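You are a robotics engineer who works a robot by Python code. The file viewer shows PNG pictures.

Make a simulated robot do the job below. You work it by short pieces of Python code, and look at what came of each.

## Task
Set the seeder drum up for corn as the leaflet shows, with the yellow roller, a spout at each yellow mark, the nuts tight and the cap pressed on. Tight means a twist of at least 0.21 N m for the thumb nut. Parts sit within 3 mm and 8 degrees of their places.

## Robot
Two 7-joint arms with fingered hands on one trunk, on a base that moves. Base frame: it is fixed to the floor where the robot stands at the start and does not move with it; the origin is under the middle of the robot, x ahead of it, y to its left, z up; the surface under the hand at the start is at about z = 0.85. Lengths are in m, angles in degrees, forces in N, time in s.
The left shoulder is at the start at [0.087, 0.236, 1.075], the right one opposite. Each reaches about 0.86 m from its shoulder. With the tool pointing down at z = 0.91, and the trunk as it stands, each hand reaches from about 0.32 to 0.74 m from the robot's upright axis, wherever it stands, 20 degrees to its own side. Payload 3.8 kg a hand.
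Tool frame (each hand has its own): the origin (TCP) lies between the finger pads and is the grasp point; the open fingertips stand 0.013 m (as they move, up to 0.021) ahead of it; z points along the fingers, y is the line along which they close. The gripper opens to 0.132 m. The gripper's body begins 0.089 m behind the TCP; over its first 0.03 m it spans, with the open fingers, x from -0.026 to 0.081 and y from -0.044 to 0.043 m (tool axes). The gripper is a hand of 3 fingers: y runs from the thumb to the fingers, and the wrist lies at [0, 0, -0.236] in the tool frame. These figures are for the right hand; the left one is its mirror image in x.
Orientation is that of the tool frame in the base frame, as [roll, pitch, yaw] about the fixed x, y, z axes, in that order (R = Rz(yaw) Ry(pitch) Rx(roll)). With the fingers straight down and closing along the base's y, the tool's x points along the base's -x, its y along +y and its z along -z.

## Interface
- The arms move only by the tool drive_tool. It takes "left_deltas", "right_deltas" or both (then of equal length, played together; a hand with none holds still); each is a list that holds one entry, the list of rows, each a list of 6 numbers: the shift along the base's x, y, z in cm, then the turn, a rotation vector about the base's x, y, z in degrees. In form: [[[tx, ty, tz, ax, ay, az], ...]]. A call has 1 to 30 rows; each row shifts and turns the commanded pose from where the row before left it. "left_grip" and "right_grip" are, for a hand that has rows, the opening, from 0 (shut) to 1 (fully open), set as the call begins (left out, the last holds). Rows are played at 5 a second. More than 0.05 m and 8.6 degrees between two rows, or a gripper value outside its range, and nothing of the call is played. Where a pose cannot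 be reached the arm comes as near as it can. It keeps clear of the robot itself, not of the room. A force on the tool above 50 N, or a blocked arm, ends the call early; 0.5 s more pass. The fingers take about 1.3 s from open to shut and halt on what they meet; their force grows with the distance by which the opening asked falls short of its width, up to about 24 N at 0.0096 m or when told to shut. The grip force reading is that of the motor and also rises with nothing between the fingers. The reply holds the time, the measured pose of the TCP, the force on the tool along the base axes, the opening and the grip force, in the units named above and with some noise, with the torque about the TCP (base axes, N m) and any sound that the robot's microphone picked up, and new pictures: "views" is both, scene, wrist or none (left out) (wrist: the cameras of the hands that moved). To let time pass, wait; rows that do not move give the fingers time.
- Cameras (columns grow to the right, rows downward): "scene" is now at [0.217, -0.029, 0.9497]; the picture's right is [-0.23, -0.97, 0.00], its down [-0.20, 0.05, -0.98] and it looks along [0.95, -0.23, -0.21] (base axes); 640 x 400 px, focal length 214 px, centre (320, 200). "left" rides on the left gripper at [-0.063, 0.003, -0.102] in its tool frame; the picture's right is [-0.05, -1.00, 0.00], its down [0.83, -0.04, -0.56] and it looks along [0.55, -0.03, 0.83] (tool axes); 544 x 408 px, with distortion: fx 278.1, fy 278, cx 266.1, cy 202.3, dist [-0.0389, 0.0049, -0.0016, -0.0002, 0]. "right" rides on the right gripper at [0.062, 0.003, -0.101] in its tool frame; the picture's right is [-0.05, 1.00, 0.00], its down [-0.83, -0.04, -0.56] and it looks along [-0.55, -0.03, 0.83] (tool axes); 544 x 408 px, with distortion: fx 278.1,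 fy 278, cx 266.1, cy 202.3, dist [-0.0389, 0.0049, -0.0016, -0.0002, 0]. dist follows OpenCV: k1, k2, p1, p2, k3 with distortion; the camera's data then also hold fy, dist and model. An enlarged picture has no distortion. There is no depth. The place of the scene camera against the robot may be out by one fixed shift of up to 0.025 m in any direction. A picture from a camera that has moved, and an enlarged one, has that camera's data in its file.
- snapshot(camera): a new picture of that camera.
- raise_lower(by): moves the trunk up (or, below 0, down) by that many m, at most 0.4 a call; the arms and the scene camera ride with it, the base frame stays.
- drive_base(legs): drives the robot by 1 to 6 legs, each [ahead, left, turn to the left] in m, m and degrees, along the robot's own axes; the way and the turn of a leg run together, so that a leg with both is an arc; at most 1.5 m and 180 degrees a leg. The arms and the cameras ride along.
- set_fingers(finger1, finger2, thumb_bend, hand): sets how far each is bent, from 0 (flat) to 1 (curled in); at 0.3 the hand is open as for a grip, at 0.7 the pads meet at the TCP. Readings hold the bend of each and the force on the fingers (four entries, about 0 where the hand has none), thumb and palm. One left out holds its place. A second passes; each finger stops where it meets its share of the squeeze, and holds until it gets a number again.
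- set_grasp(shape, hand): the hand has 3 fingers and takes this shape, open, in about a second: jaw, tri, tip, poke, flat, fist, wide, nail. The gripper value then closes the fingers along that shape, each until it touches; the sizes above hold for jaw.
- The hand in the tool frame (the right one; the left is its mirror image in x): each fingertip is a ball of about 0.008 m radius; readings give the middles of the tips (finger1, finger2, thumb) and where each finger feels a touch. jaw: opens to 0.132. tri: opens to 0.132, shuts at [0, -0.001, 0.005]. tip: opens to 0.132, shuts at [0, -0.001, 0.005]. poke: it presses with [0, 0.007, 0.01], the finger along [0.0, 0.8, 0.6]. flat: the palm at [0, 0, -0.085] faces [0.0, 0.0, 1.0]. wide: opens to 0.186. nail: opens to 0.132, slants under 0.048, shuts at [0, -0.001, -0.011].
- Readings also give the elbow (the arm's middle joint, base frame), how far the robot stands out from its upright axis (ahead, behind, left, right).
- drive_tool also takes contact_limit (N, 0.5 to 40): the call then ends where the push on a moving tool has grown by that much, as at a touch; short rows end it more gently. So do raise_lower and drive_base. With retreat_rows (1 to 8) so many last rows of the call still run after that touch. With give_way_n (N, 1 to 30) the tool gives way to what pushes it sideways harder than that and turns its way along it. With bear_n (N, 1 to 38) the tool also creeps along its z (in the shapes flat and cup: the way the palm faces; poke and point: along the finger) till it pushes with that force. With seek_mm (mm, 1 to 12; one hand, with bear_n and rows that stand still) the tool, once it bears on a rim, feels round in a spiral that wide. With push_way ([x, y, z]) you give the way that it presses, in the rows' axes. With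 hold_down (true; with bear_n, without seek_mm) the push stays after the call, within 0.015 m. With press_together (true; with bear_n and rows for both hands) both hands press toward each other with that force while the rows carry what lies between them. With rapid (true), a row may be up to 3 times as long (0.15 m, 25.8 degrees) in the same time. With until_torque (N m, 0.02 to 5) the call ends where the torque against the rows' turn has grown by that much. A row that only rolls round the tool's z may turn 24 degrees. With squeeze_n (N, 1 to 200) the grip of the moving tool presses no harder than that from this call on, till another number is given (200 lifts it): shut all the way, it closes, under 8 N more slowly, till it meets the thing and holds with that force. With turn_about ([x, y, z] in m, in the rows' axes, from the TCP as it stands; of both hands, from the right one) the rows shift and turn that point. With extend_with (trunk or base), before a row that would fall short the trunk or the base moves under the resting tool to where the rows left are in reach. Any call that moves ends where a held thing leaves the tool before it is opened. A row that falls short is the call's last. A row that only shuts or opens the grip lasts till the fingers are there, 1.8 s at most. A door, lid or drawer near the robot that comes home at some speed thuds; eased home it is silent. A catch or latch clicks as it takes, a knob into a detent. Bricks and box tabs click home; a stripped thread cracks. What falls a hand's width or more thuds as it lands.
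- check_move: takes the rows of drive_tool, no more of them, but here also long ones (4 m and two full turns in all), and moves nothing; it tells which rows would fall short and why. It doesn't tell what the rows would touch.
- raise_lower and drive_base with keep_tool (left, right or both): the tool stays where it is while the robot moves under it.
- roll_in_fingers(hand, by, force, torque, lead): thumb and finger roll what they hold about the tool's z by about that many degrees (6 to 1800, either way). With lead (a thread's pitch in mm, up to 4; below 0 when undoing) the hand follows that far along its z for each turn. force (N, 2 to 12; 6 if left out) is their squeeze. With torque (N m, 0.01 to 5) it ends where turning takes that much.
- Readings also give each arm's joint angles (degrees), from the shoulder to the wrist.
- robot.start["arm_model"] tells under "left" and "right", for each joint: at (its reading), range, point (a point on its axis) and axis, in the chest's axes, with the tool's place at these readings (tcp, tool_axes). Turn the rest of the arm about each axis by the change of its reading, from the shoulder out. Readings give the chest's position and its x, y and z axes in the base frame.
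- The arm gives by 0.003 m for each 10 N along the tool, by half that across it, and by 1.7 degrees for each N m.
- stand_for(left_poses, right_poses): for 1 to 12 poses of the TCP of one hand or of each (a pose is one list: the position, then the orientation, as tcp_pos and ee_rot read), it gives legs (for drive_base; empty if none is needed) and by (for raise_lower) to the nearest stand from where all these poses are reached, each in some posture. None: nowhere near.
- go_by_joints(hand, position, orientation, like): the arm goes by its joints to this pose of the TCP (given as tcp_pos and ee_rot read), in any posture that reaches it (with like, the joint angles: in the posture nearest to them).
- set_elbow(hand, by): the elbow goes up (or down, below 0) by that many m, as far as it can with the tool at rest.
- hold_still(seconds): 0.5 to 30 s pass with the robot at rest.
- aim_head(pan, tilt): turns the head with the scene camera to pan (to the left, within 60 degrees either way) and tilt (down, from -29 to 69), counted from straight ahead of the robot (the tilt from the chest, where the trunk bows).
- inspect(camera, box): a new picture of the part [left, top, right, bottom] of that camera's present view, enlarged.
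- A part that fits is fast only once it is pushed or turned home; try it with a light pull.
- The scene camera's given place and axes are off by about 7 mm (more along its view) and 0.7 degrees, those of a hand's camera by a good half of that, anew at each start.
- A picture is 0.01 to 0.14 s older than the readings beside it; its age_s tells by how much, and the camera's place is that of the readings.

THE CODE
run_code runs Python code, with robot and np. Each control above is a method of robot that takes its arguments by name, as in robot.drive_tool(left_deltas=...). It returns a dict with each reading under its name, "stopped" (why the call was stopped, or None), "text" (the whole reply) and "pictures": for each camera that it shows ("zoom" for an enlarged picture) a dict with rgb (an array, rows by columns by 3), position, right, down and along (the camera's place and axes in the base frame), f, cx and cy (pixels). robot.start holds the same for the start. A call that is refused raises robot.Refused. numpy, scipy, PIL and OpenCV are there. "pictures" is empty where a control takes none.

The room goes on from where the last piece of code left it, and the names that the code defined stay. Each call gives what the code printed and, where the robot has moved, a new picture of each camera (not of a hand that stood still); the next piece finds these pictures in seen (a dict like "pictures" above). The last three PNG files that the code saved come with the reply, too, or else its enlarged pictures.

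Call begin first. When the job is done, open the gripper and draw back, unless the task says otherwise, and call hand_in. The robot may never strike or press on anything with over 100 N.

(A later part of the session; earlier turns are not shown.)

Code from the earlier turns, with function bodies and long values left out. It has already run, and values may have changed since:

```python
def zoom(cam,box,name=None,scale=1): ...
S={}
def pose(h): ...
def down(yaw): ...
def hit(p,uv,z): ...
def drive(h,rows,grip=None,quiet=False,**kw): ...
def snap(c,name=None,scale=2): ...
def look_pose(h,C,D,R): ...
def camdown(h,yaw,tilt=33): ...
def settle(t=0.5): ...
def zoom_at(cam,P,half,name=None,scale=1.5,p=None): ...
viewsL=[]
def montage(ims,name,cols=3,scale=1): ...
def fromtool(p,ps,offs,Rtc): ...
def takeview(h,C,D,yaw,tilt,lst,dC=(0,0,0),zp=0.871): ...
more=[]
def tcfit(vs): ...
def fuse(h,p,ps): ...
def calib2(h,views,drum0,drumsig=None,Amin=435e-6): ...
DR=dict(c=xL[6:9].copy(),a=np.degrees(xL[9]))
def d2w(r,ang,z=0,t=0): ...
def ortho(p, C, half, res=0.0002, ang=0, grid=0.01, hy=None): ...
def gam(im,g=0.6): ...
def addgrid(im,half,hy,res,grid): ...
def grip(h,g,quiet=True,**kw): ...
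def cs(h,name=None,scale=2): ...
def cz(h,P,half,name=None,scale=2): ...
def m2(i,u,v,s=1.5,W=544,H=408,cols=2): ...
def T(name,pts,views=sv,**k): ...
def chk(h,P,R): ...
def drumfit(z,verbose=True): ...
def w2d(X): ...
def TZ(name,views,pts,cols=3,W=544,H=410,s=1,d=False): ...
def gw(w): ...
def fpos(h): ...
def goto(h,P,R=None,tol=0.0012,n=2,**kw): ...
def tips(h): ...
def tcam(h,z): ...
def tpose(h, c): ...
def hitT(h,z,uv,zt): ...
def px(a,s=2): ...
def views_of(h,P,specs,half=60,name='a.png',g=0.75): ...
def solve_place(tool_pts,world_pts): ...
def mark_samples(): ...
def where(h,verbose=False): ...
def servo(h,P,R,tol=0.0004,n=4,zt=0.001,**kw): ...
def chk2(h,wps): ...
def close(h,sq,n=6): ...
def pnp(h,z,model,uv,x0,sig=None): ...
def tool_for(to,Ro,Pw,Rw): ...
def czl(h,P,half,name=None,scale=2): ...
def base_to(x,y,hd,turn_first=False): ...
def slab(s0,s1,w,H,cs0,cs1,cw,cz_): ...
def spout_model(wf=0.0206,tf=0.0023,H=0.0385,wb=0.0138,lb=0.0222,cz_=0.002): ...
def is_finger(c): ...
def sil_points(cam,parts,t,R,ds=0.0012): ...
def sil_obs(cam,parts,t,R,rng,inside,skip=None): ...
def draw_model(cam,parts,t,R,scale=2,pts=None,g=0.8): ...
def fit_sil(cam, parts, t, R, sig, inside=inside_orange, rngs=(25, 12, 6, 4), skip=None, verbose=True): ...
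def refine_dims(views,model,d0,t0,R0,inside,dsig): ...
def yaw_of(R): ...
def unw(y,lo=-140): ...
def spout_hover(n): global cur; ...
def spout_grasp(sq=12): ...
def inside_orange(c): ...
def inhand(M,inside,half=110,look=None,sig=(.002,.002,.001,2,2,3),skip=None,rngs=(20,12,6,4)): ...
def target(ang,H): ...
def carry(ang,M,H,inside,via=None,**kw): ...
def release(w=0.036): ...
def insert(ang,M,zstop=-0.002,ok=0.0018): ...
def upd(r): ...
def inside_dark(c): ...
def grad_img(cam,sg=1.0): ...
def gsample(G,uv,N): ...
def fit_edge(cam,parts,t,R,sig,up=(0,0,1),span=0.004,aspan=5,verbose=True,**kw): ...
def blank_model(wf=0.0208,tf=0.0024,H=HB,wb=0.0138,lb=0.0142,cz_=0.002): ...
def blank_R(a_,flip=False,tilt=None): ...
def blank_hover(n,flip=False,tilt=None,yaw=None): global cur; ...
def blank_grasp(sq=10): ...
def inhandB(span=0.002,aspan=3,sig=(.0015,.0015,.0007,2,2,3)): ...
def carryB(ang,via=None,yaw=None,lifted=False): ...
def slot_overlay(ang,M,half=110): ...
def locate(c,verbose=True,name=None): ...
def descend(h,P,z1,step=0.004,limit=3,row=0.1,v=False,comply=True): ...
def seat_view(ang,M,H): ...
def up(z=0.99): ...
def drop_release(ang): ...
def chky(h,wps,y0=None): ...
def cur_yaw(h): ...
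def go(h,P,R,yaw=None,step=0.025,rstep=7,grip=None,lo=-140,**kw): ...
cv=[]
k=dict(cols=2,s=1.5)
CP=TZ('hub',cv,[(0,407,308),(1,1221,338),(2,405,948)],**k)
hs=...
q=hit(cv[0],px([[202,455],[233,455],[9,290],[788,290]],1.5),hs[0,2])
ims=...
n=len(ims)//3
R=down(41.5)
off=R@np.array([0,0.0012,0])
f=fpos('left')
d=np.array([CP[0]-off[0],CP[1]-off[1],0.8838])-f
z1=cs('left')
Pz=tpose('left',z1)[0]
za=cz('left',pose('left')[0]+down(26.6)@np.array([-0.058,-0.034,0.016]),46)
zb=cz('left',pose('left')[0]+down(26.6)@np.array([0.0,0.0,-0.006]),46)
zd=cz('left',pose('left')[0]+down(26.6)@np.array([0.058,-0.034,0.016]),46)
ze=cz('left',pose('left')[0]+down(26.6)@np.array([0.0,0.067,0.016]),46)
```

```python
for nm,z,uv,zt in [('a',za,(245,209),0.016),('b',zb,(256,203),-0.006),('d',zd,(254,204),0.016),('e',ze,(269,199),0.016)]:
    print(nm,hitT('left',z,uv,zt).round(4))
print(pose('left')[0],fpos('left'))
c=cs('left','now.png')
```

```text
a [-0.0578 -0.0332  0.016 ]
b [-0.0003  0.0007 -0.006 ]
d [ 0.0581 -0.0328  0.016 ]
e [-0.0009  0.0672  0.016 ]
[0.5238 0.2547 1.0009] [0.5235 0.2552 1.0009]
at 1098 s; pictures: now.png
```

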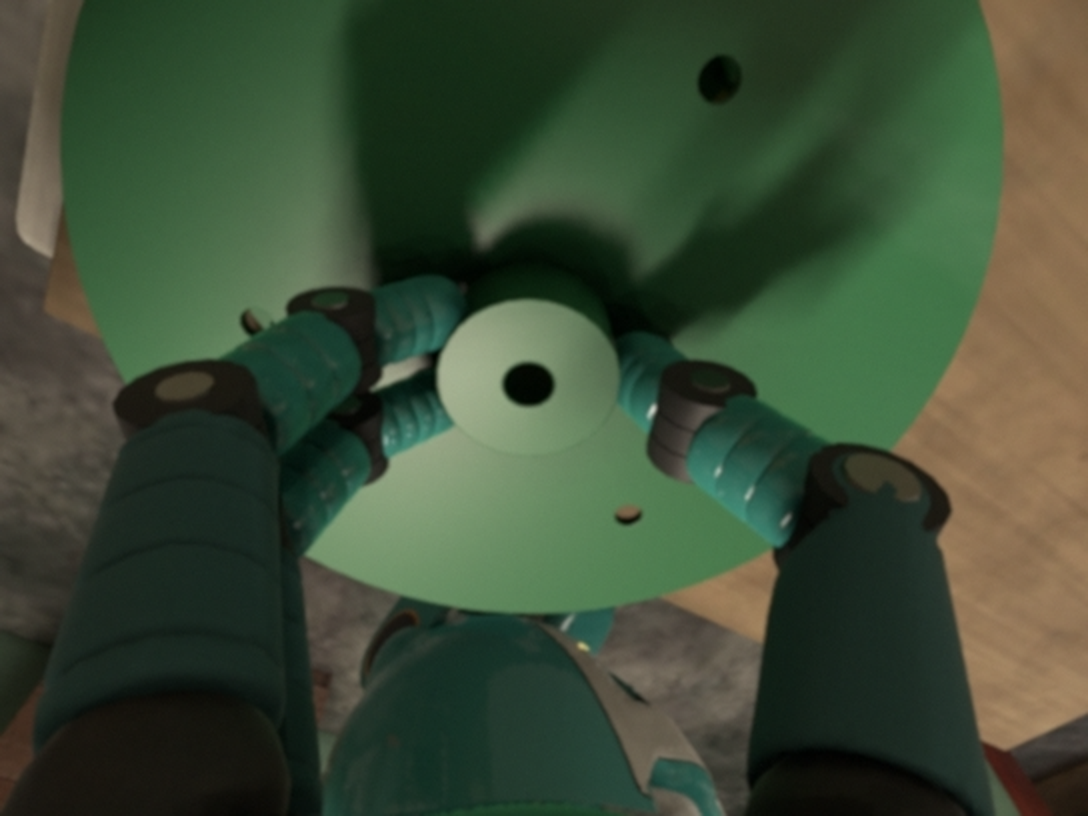

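```python
Rc=down(26.6)
off=Rc@np.array([0.0002,0.0006,0])
Pc=np.array([0.5189,0.2547,0.976])-np.array([off[0],off[1],0])
goto('left',Pc,Rc,tol=0.0007,n=3)
print(Pc,pose('left')[0],fpos('left'))
z1=cz('left',d2w(0.0681,210,0.0562),60,'z1.png')
zs=zoom_at('scene',np.array([0.5189,0.2547,0.93]),100,'zs.png',2)
```

```text
t=1101.5 left p=[0.5193 0.2527 0.9771] e=[179.7, 0.1, -153.3] F=[0.6, 0.2, -2.3] T=[0.04, -0.02, 0.0] w=0.0317 g=19.6 stop=None
[0.5193 0.2543 0.976 ] [0.5193 0.2527 0.9771] [0.5192 0.2534 0.9766]
at 1102 s; pictures: scene, left, z1.png, zs.png
```

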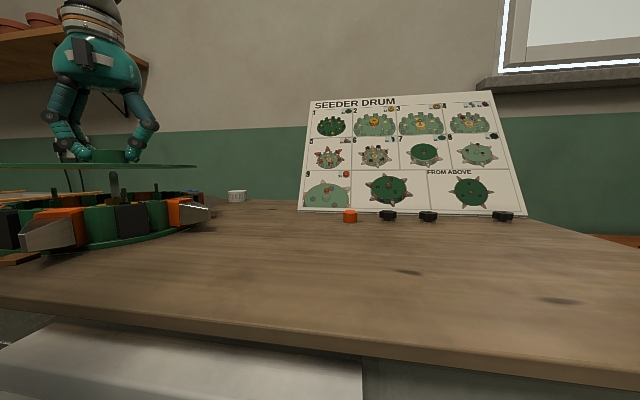

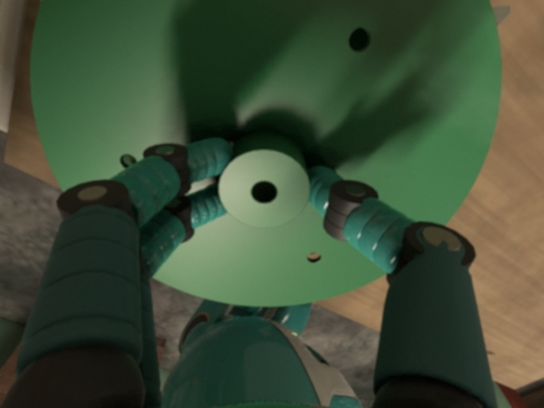

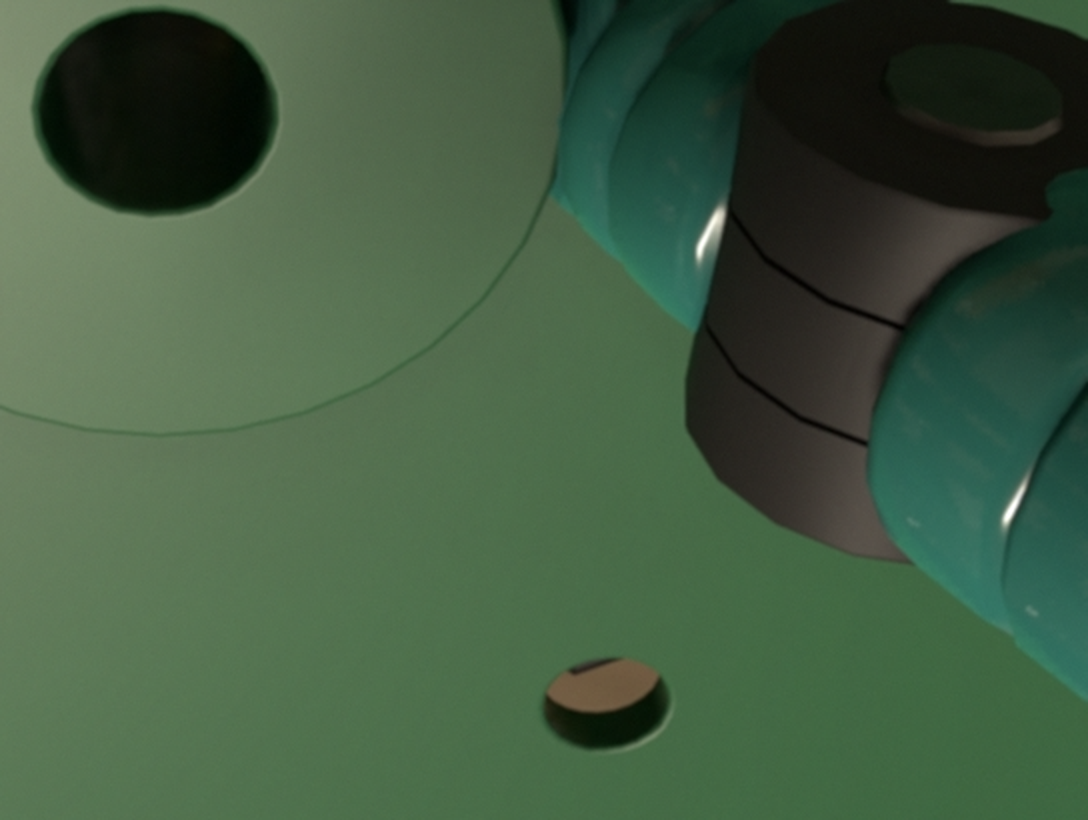

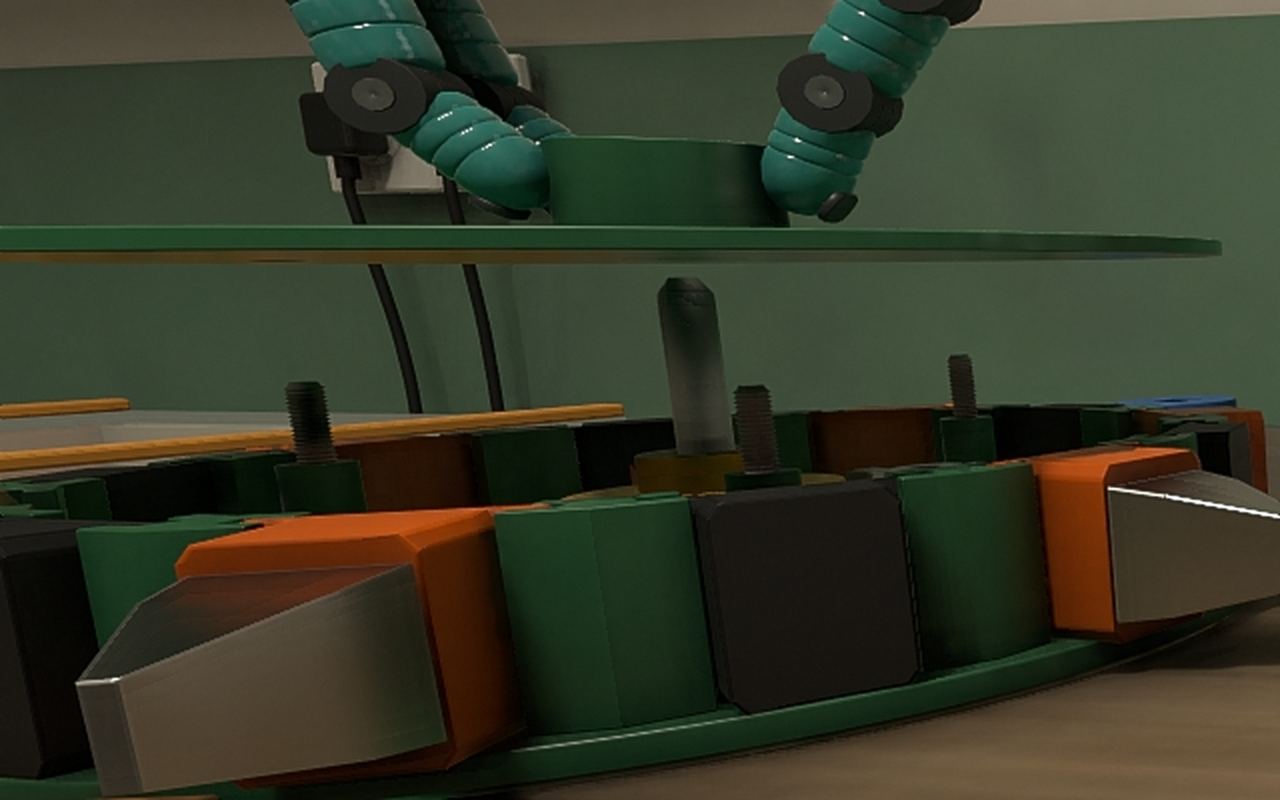

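```python
p=snap('scene'); print(p['position'],p['right'],p['along'])
zs2=zoom('scene',[60,125,160,200],'zs2.png',2)
print(zs2['rgb'].shape)
```

```text
[ 0.2448 -0.0858  0.9596] [ 0.107  -0.9943  0.    ] [ 0.9845  0.106  -0.1395]
(400, 640, 3)
at 1102 s; pictures: zs2.png
```

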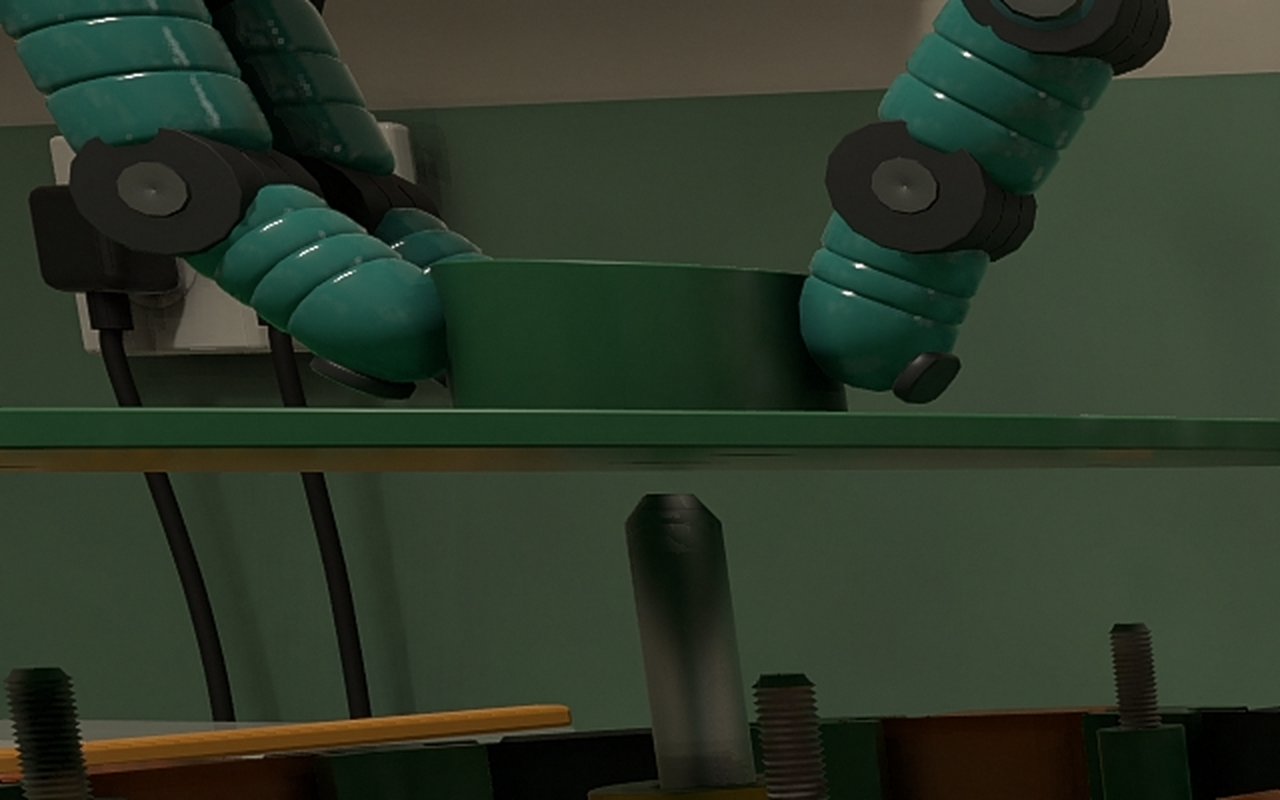

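```python
r=drive('left',[[0.03,-0.02,-0.2,0,0,0]]+[[0,0,-0.2,0,0,0]]*9,contact_limit=3)
r=drive('left',[[0]*6]*3); print(r.get('left_mean force'),fpos('left'))
zs2=zoom('scene',[40,125,200,225],'zs2.png',2)
z1=cz('left',d2w(0.0681,330,0.0562),50,'z1.png')
```

```text
t=1104.0 left p=[0.5203 0.2551 0.9572] e=[179.7, 0.1, -153.3] F=[-0.3, -0.6, -2.7] T=[-0.02, 0.05, -0.01] w=0.0317 g=20.4 stop=None
t=1104.6 left p=[0.5203 0.2551 0.9572] e=[179.7, 0.1, -153.3] F=[-0.6, -0.5, -2.2] T=[-0.03, -0.01, -0.01] w=0.0317 g=20.0 stop=None
[-0.08, -0.06, -2.34] [0.5208 0.2544 0.9576]
at 1105 s; pictures: scene, left, zs2.png, z1.png
```

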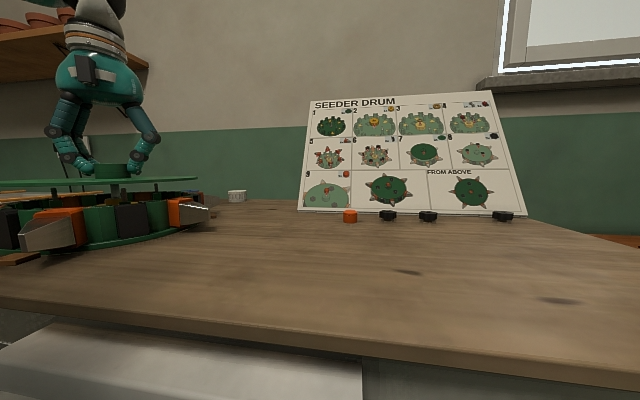

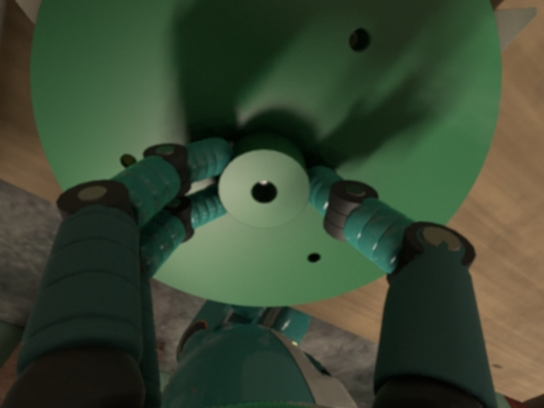

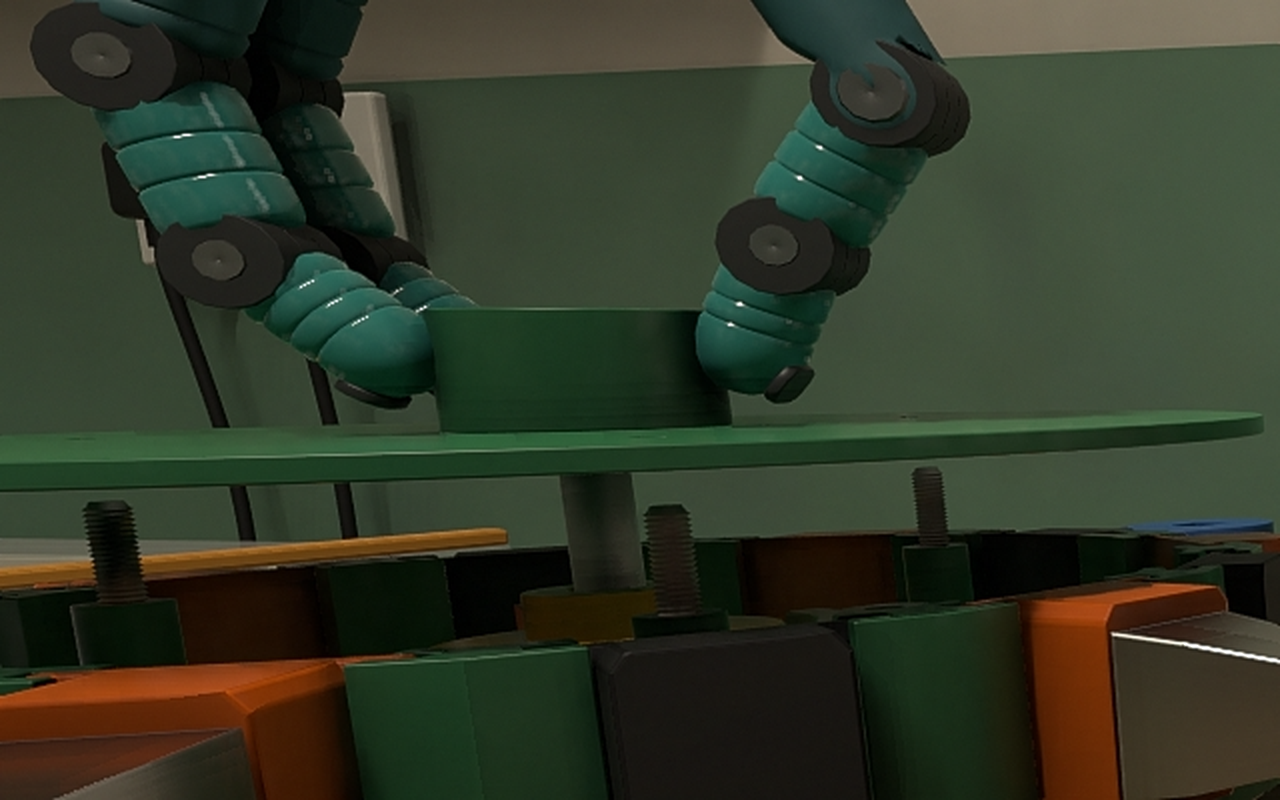

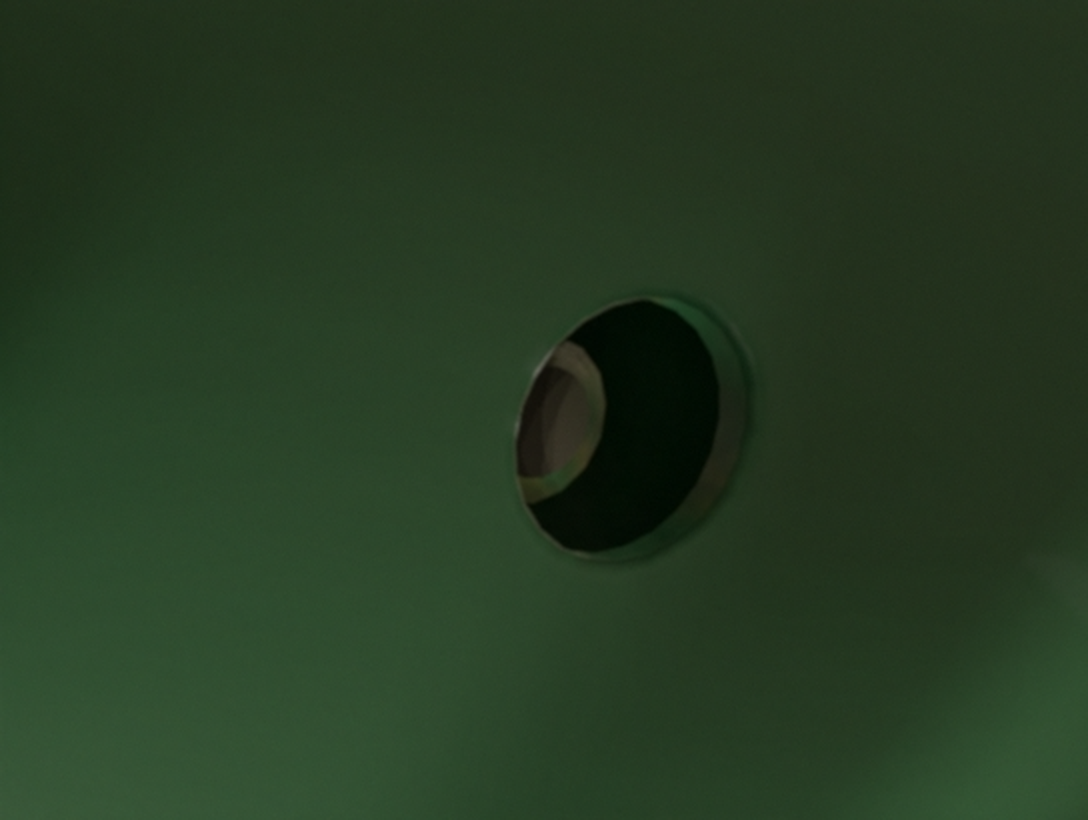

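```python
r=drive('left',[[0,0,-0.2,0,0,0]]*8,contact_limit=3)
r=drive('left',[[0]*6]*3); print(r.get('left_mean force'),fpos('left'))
if r['left_mean force'][2]<-1 and np.linalg.norm(r['left_mean force'][:2])<3:
    r=drive('left',[[0,0,-0.15,0,0,0]]*11,contact_limit=4)
    r=drive('left',[[0]*6]*3); print(r.get('left_mean force'),fpos('left'))
zs2=zoom('scene',[0,140,230,284],'zs2.png',2)
z1=cz('left',d2w(0.0681,330,0.0562),50,'z1.png')
```

```text
t=1106.7 left p=[0.5213 0.2548 0.9409] e=[179.7, 0.2, -153.3] F=[-0.1, 0.1, -2.0] T=[-0.01, 0.0, -0.02] w=0.0317 g=20.0 stop=None
t=1107.4 left p=[0.5213 0.2547 0.9409] e=[179.7, 0.1, -153.3] F=[-0.8, 0.2, -2.1] T=[-0.03, 0.0, 0.01] w=0.0317 g=20.2 stop=None
[-0.36, 0.01, -2.07] [0.5205 0.255  0.941 ]
t=1109.6 left p=[0.521  0.2536 0.9324] e=[179.7, 0.1, -153.3] F=[0.7, 0.6, -3.2] T=[0.0, -0.01, -0.01] w=0.0303 g=20.1 stop=stopped in row 8 (left hand): the force on the tool changed by as much as was asked; the commanded pose now lies on the row's line, as far along as the tool got
t=1110.3 left p=[0.521  0.2537 0.9324] e=[179.7, 0.1, -153.3] F=[-0.1, -0.3, -2.8] T=[0.01, -0.01, -0.01] w=0.0302 g=20.1 stop=None
[0.1, 0.47, -2.56] [0.5207 0.254  0.9328]
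at 1110 s; pictures: scene, left, zs2.png, z1.png
```

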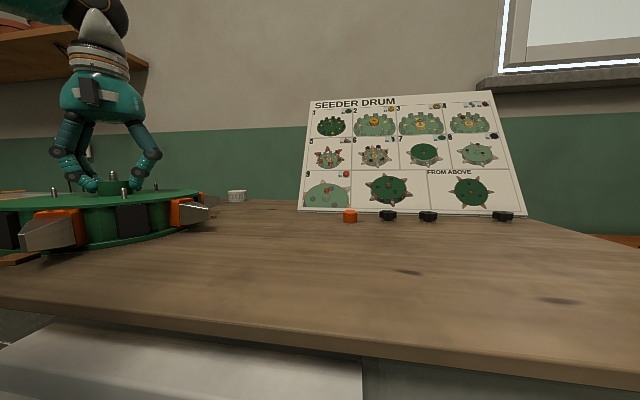

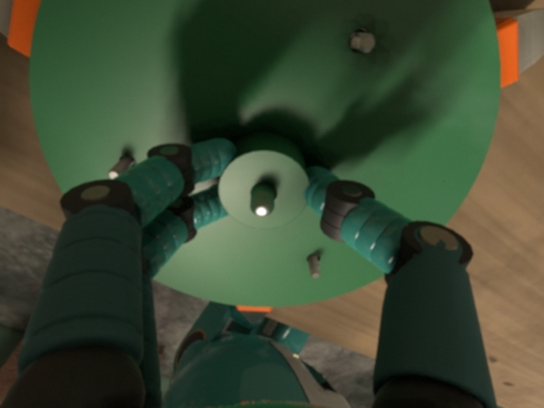

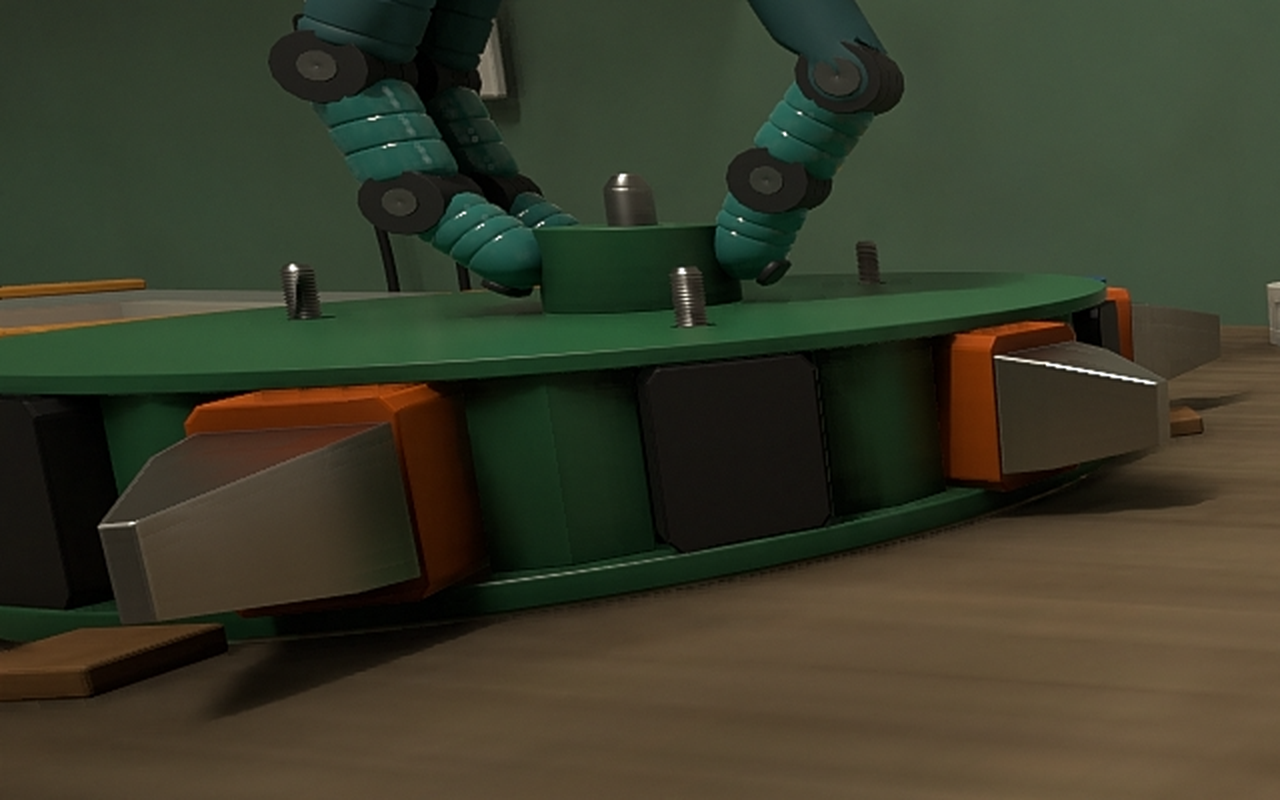

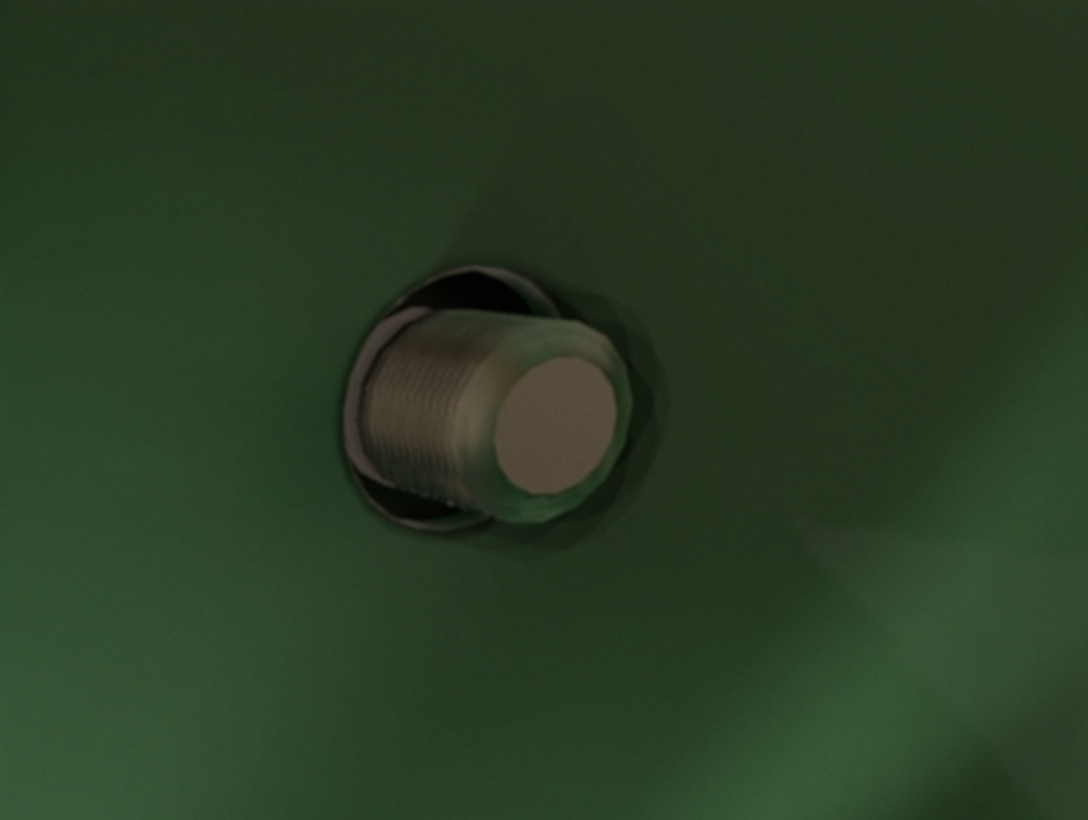

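```python
for i in range(5):
    r=drive('left',[[0,0,-0.08,0,0,0]]+[[0]*6]*3,quiet=True); print(r['left_tcp_pos'],r['left_mean force'],r['left_width'],r['left_fingertips'])
    if r['left_mean force'][2]>3: break
zs2=zoom('scene',[0,140,230,284],'zs2.png',2)
```

```text
[0.5195, 0.2543, 0.9315] [0.75, 0.3, -0.87] 0.0303 [[-0.0118, 0.0208, 0.0058], [0.012, 0.0218, 0.0037], [-0.0003, -0.0233, 0.0036]]
[0.5194, 0.2543, 0.9313] [0.06, 0.51, 2.35] 0.0304 [[-0.0118, 0.0208, 0.0058], [0.012, 0.0218, 0.0037], [-0.0003, -0.0233, 0.0036]]
[0.5212, 0.2547, 0.9316] [0.77, 2.06, 4.81] 0.0293 [[-0.0119, 0.0204, 0.0034], [0.012, 0.0218, 0.0037], [-0.0008, -0.0201, 0.0027]]
at 1113 s; pictures: scene, zs2.png
```

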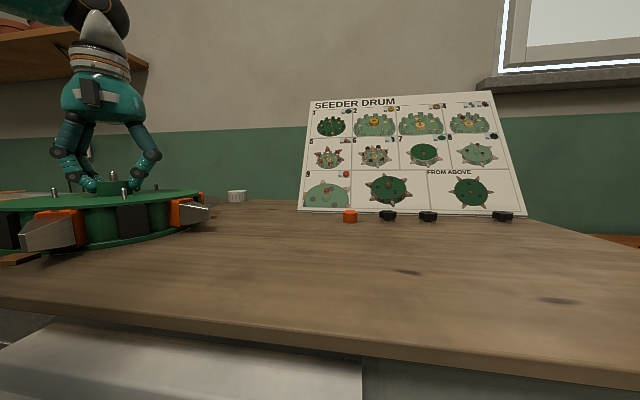

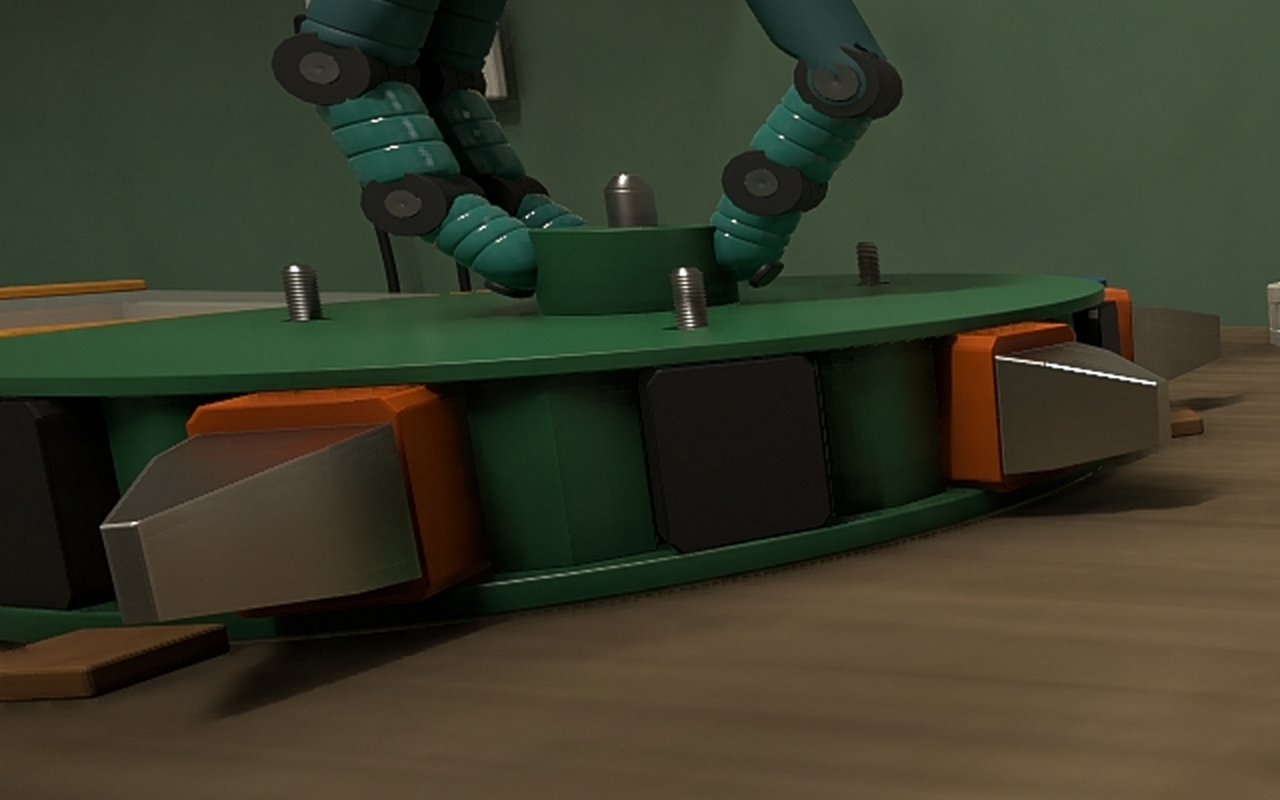

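```python
drive('left',[[0,0,0.1,0,0,0]],quiet=True)
release(0.052)
go('left',[0.5189,0.2547,1.04],Rc)
c=cs('left','now.png')
```

```text
at 1119 s; pictures: scene, left, now.png
```

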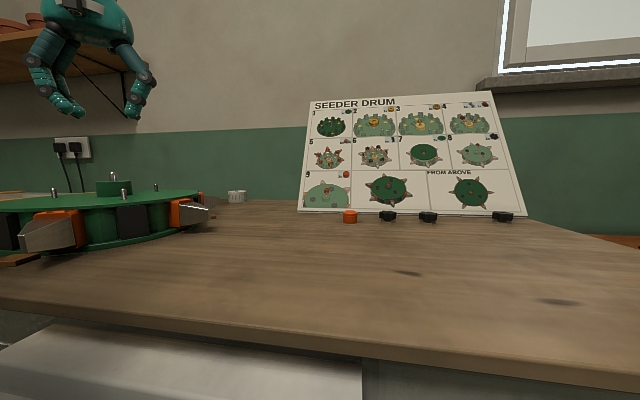

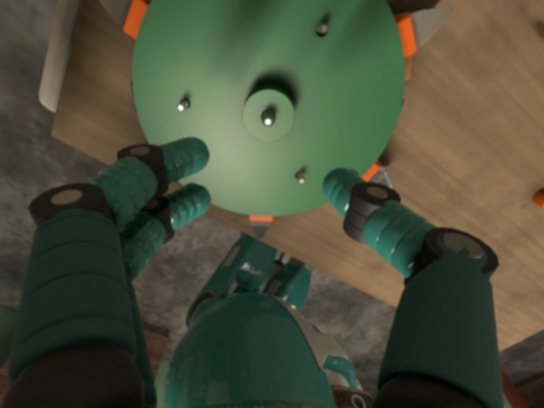

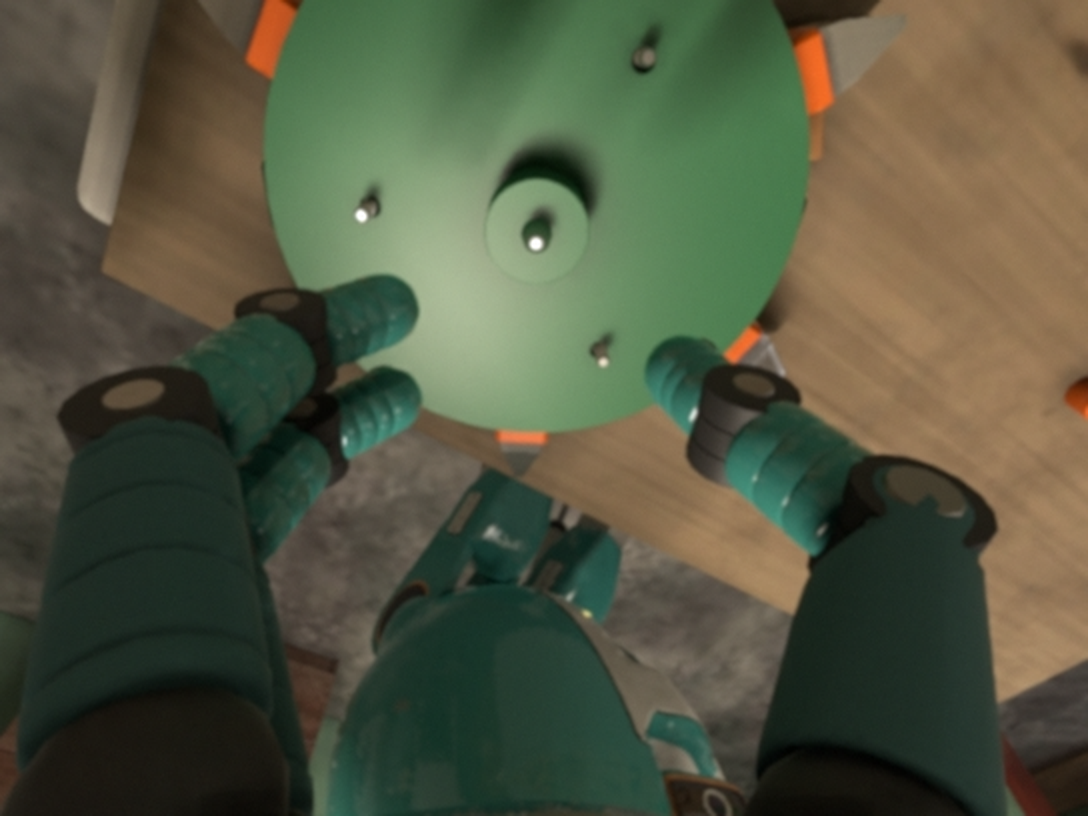

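```python
a=zoom('scene',[335,185,445,240],'a.png',2)
b=zoom('scene',[440,135,520,180],'b.png',2)
c_=zoom('scene',[298,168,420,213],'c.png',2)
print(chky('left',[([0.55,-0.1,1.0],90),([0.60,-0.17,0.885],90),([0.61,-0.30,0.885],90)]))
print(chky('left',[([0.55,-0.1,1.0],-90),([0.60,-0.17,0.885],-90),([0.61,-0.30,0.885],-90)]))
print(chky('left',[([0.55,-0.1,1.0],0),([0.60,-0.17,0.885],0),([0.61,-0.30,0.885],0)]))
```

```text
(8, 'every row is in reach')
(8, 'every row is in reach')
(8, 'every row is in reach')
at 1119 s; pictures: scene, a.png, b.png, c.png
```

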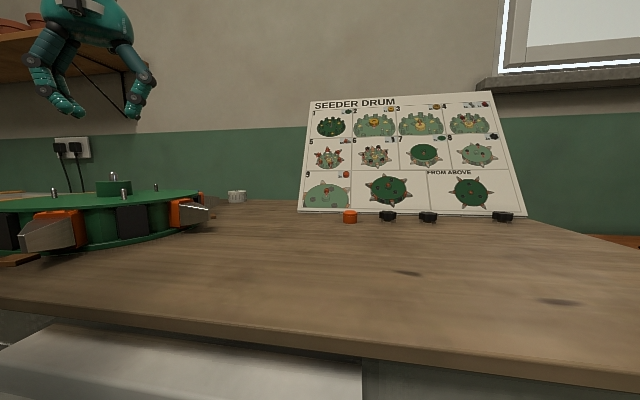

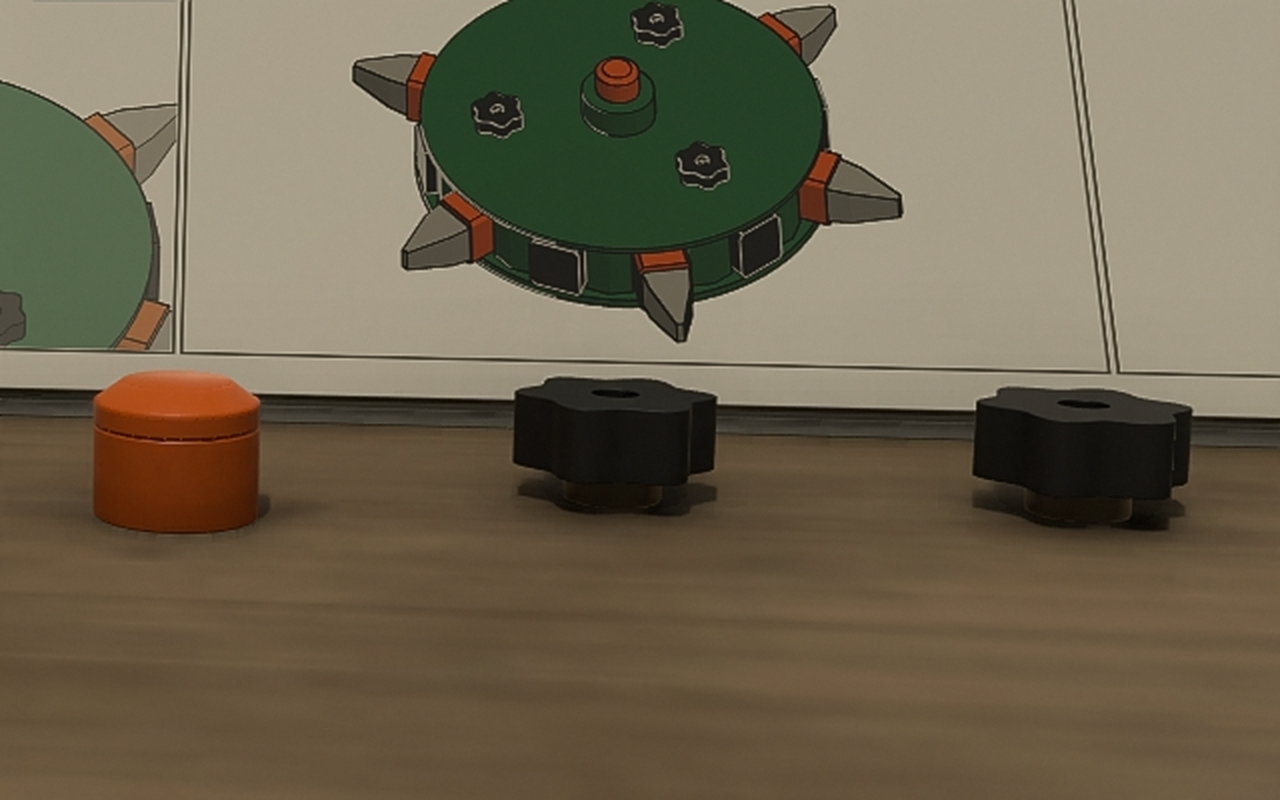

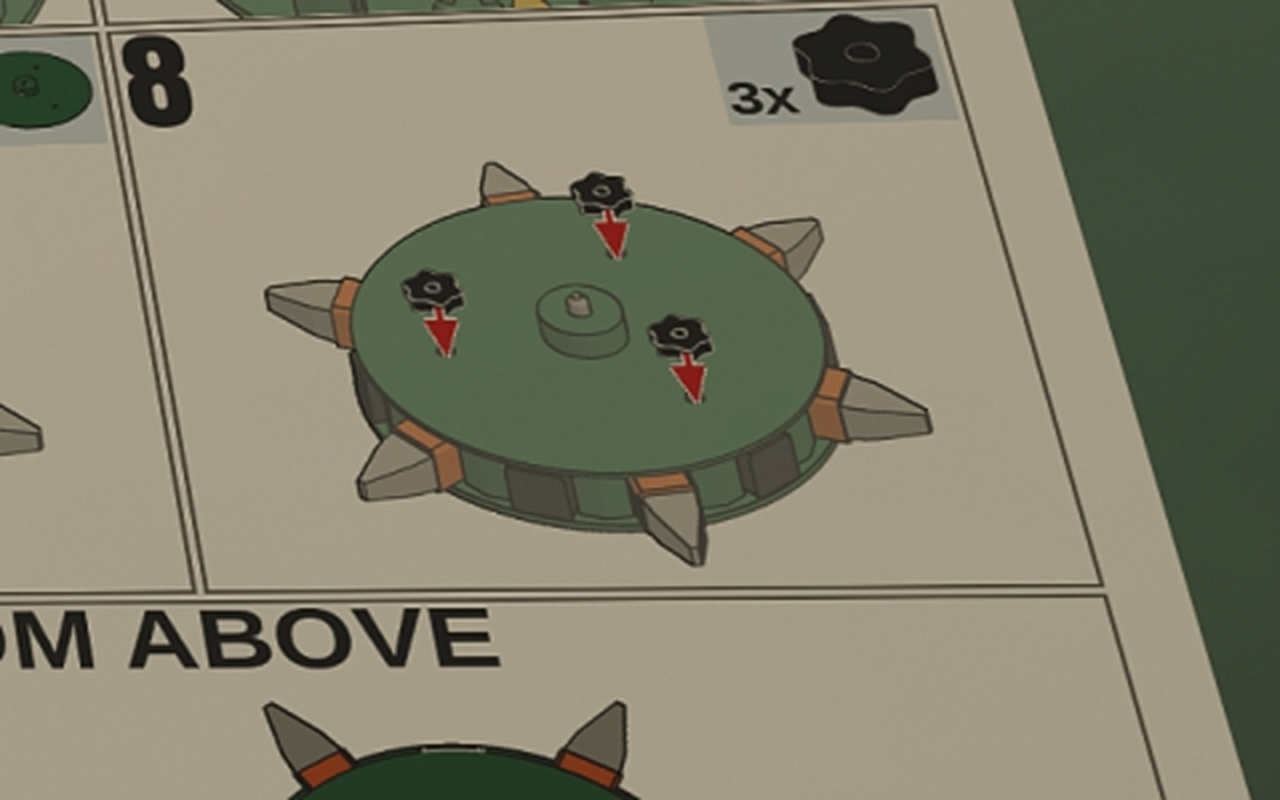

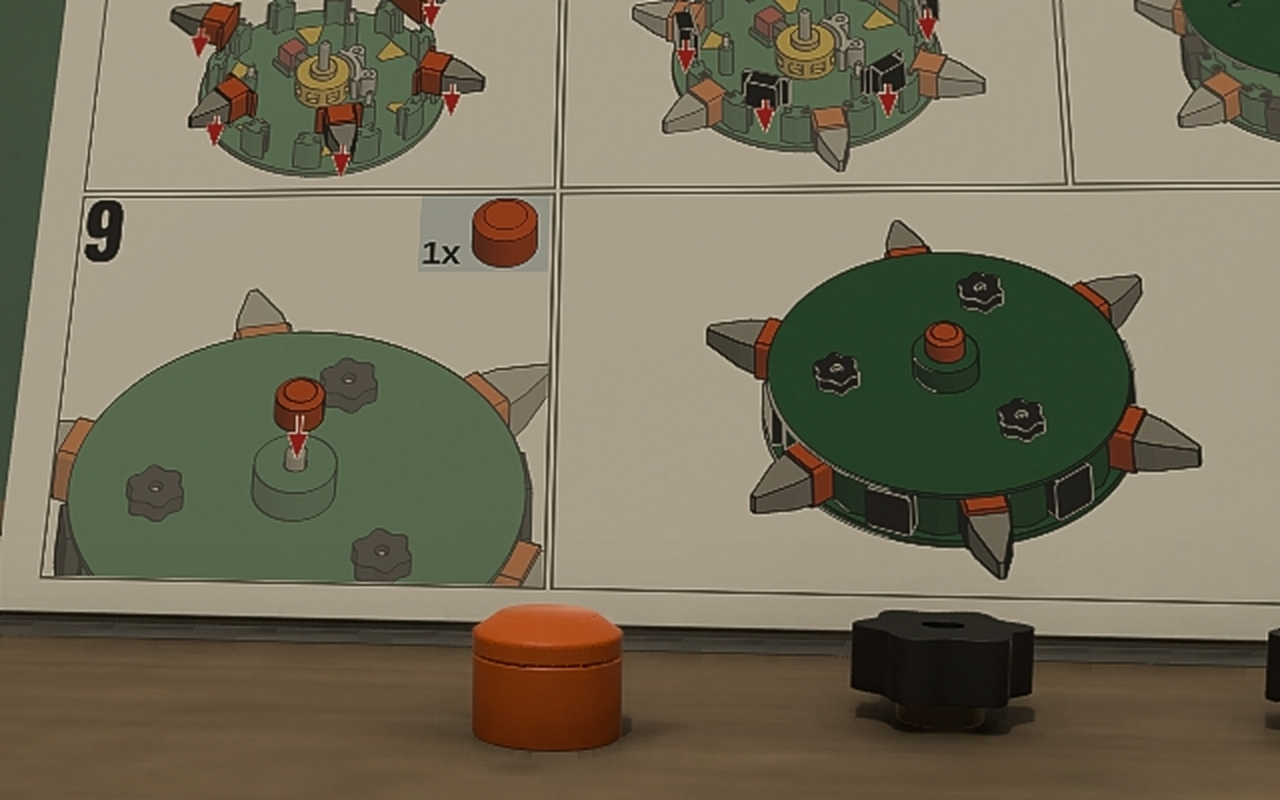

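```python
grip('left',0.75)
go('left',[0.50,-0.05,1.04],down(90),yaw=90)
R=camdown('left',90,20); P=look_pose('left',[0.595,-0.19,0.879],0.21,R); print(P)
go('left',P,R,yaw=90); settle(0.7)
nv1=cs('left','nv1.png')
nz1=cz('left',np.array([0.595,-0.19,0.879]),100,'nz1.png')
```

```text
[ 0.5917 -0.1652  0.9657]
at 1126 s; pictures: scene, left, nv1.png, nz1.png
```

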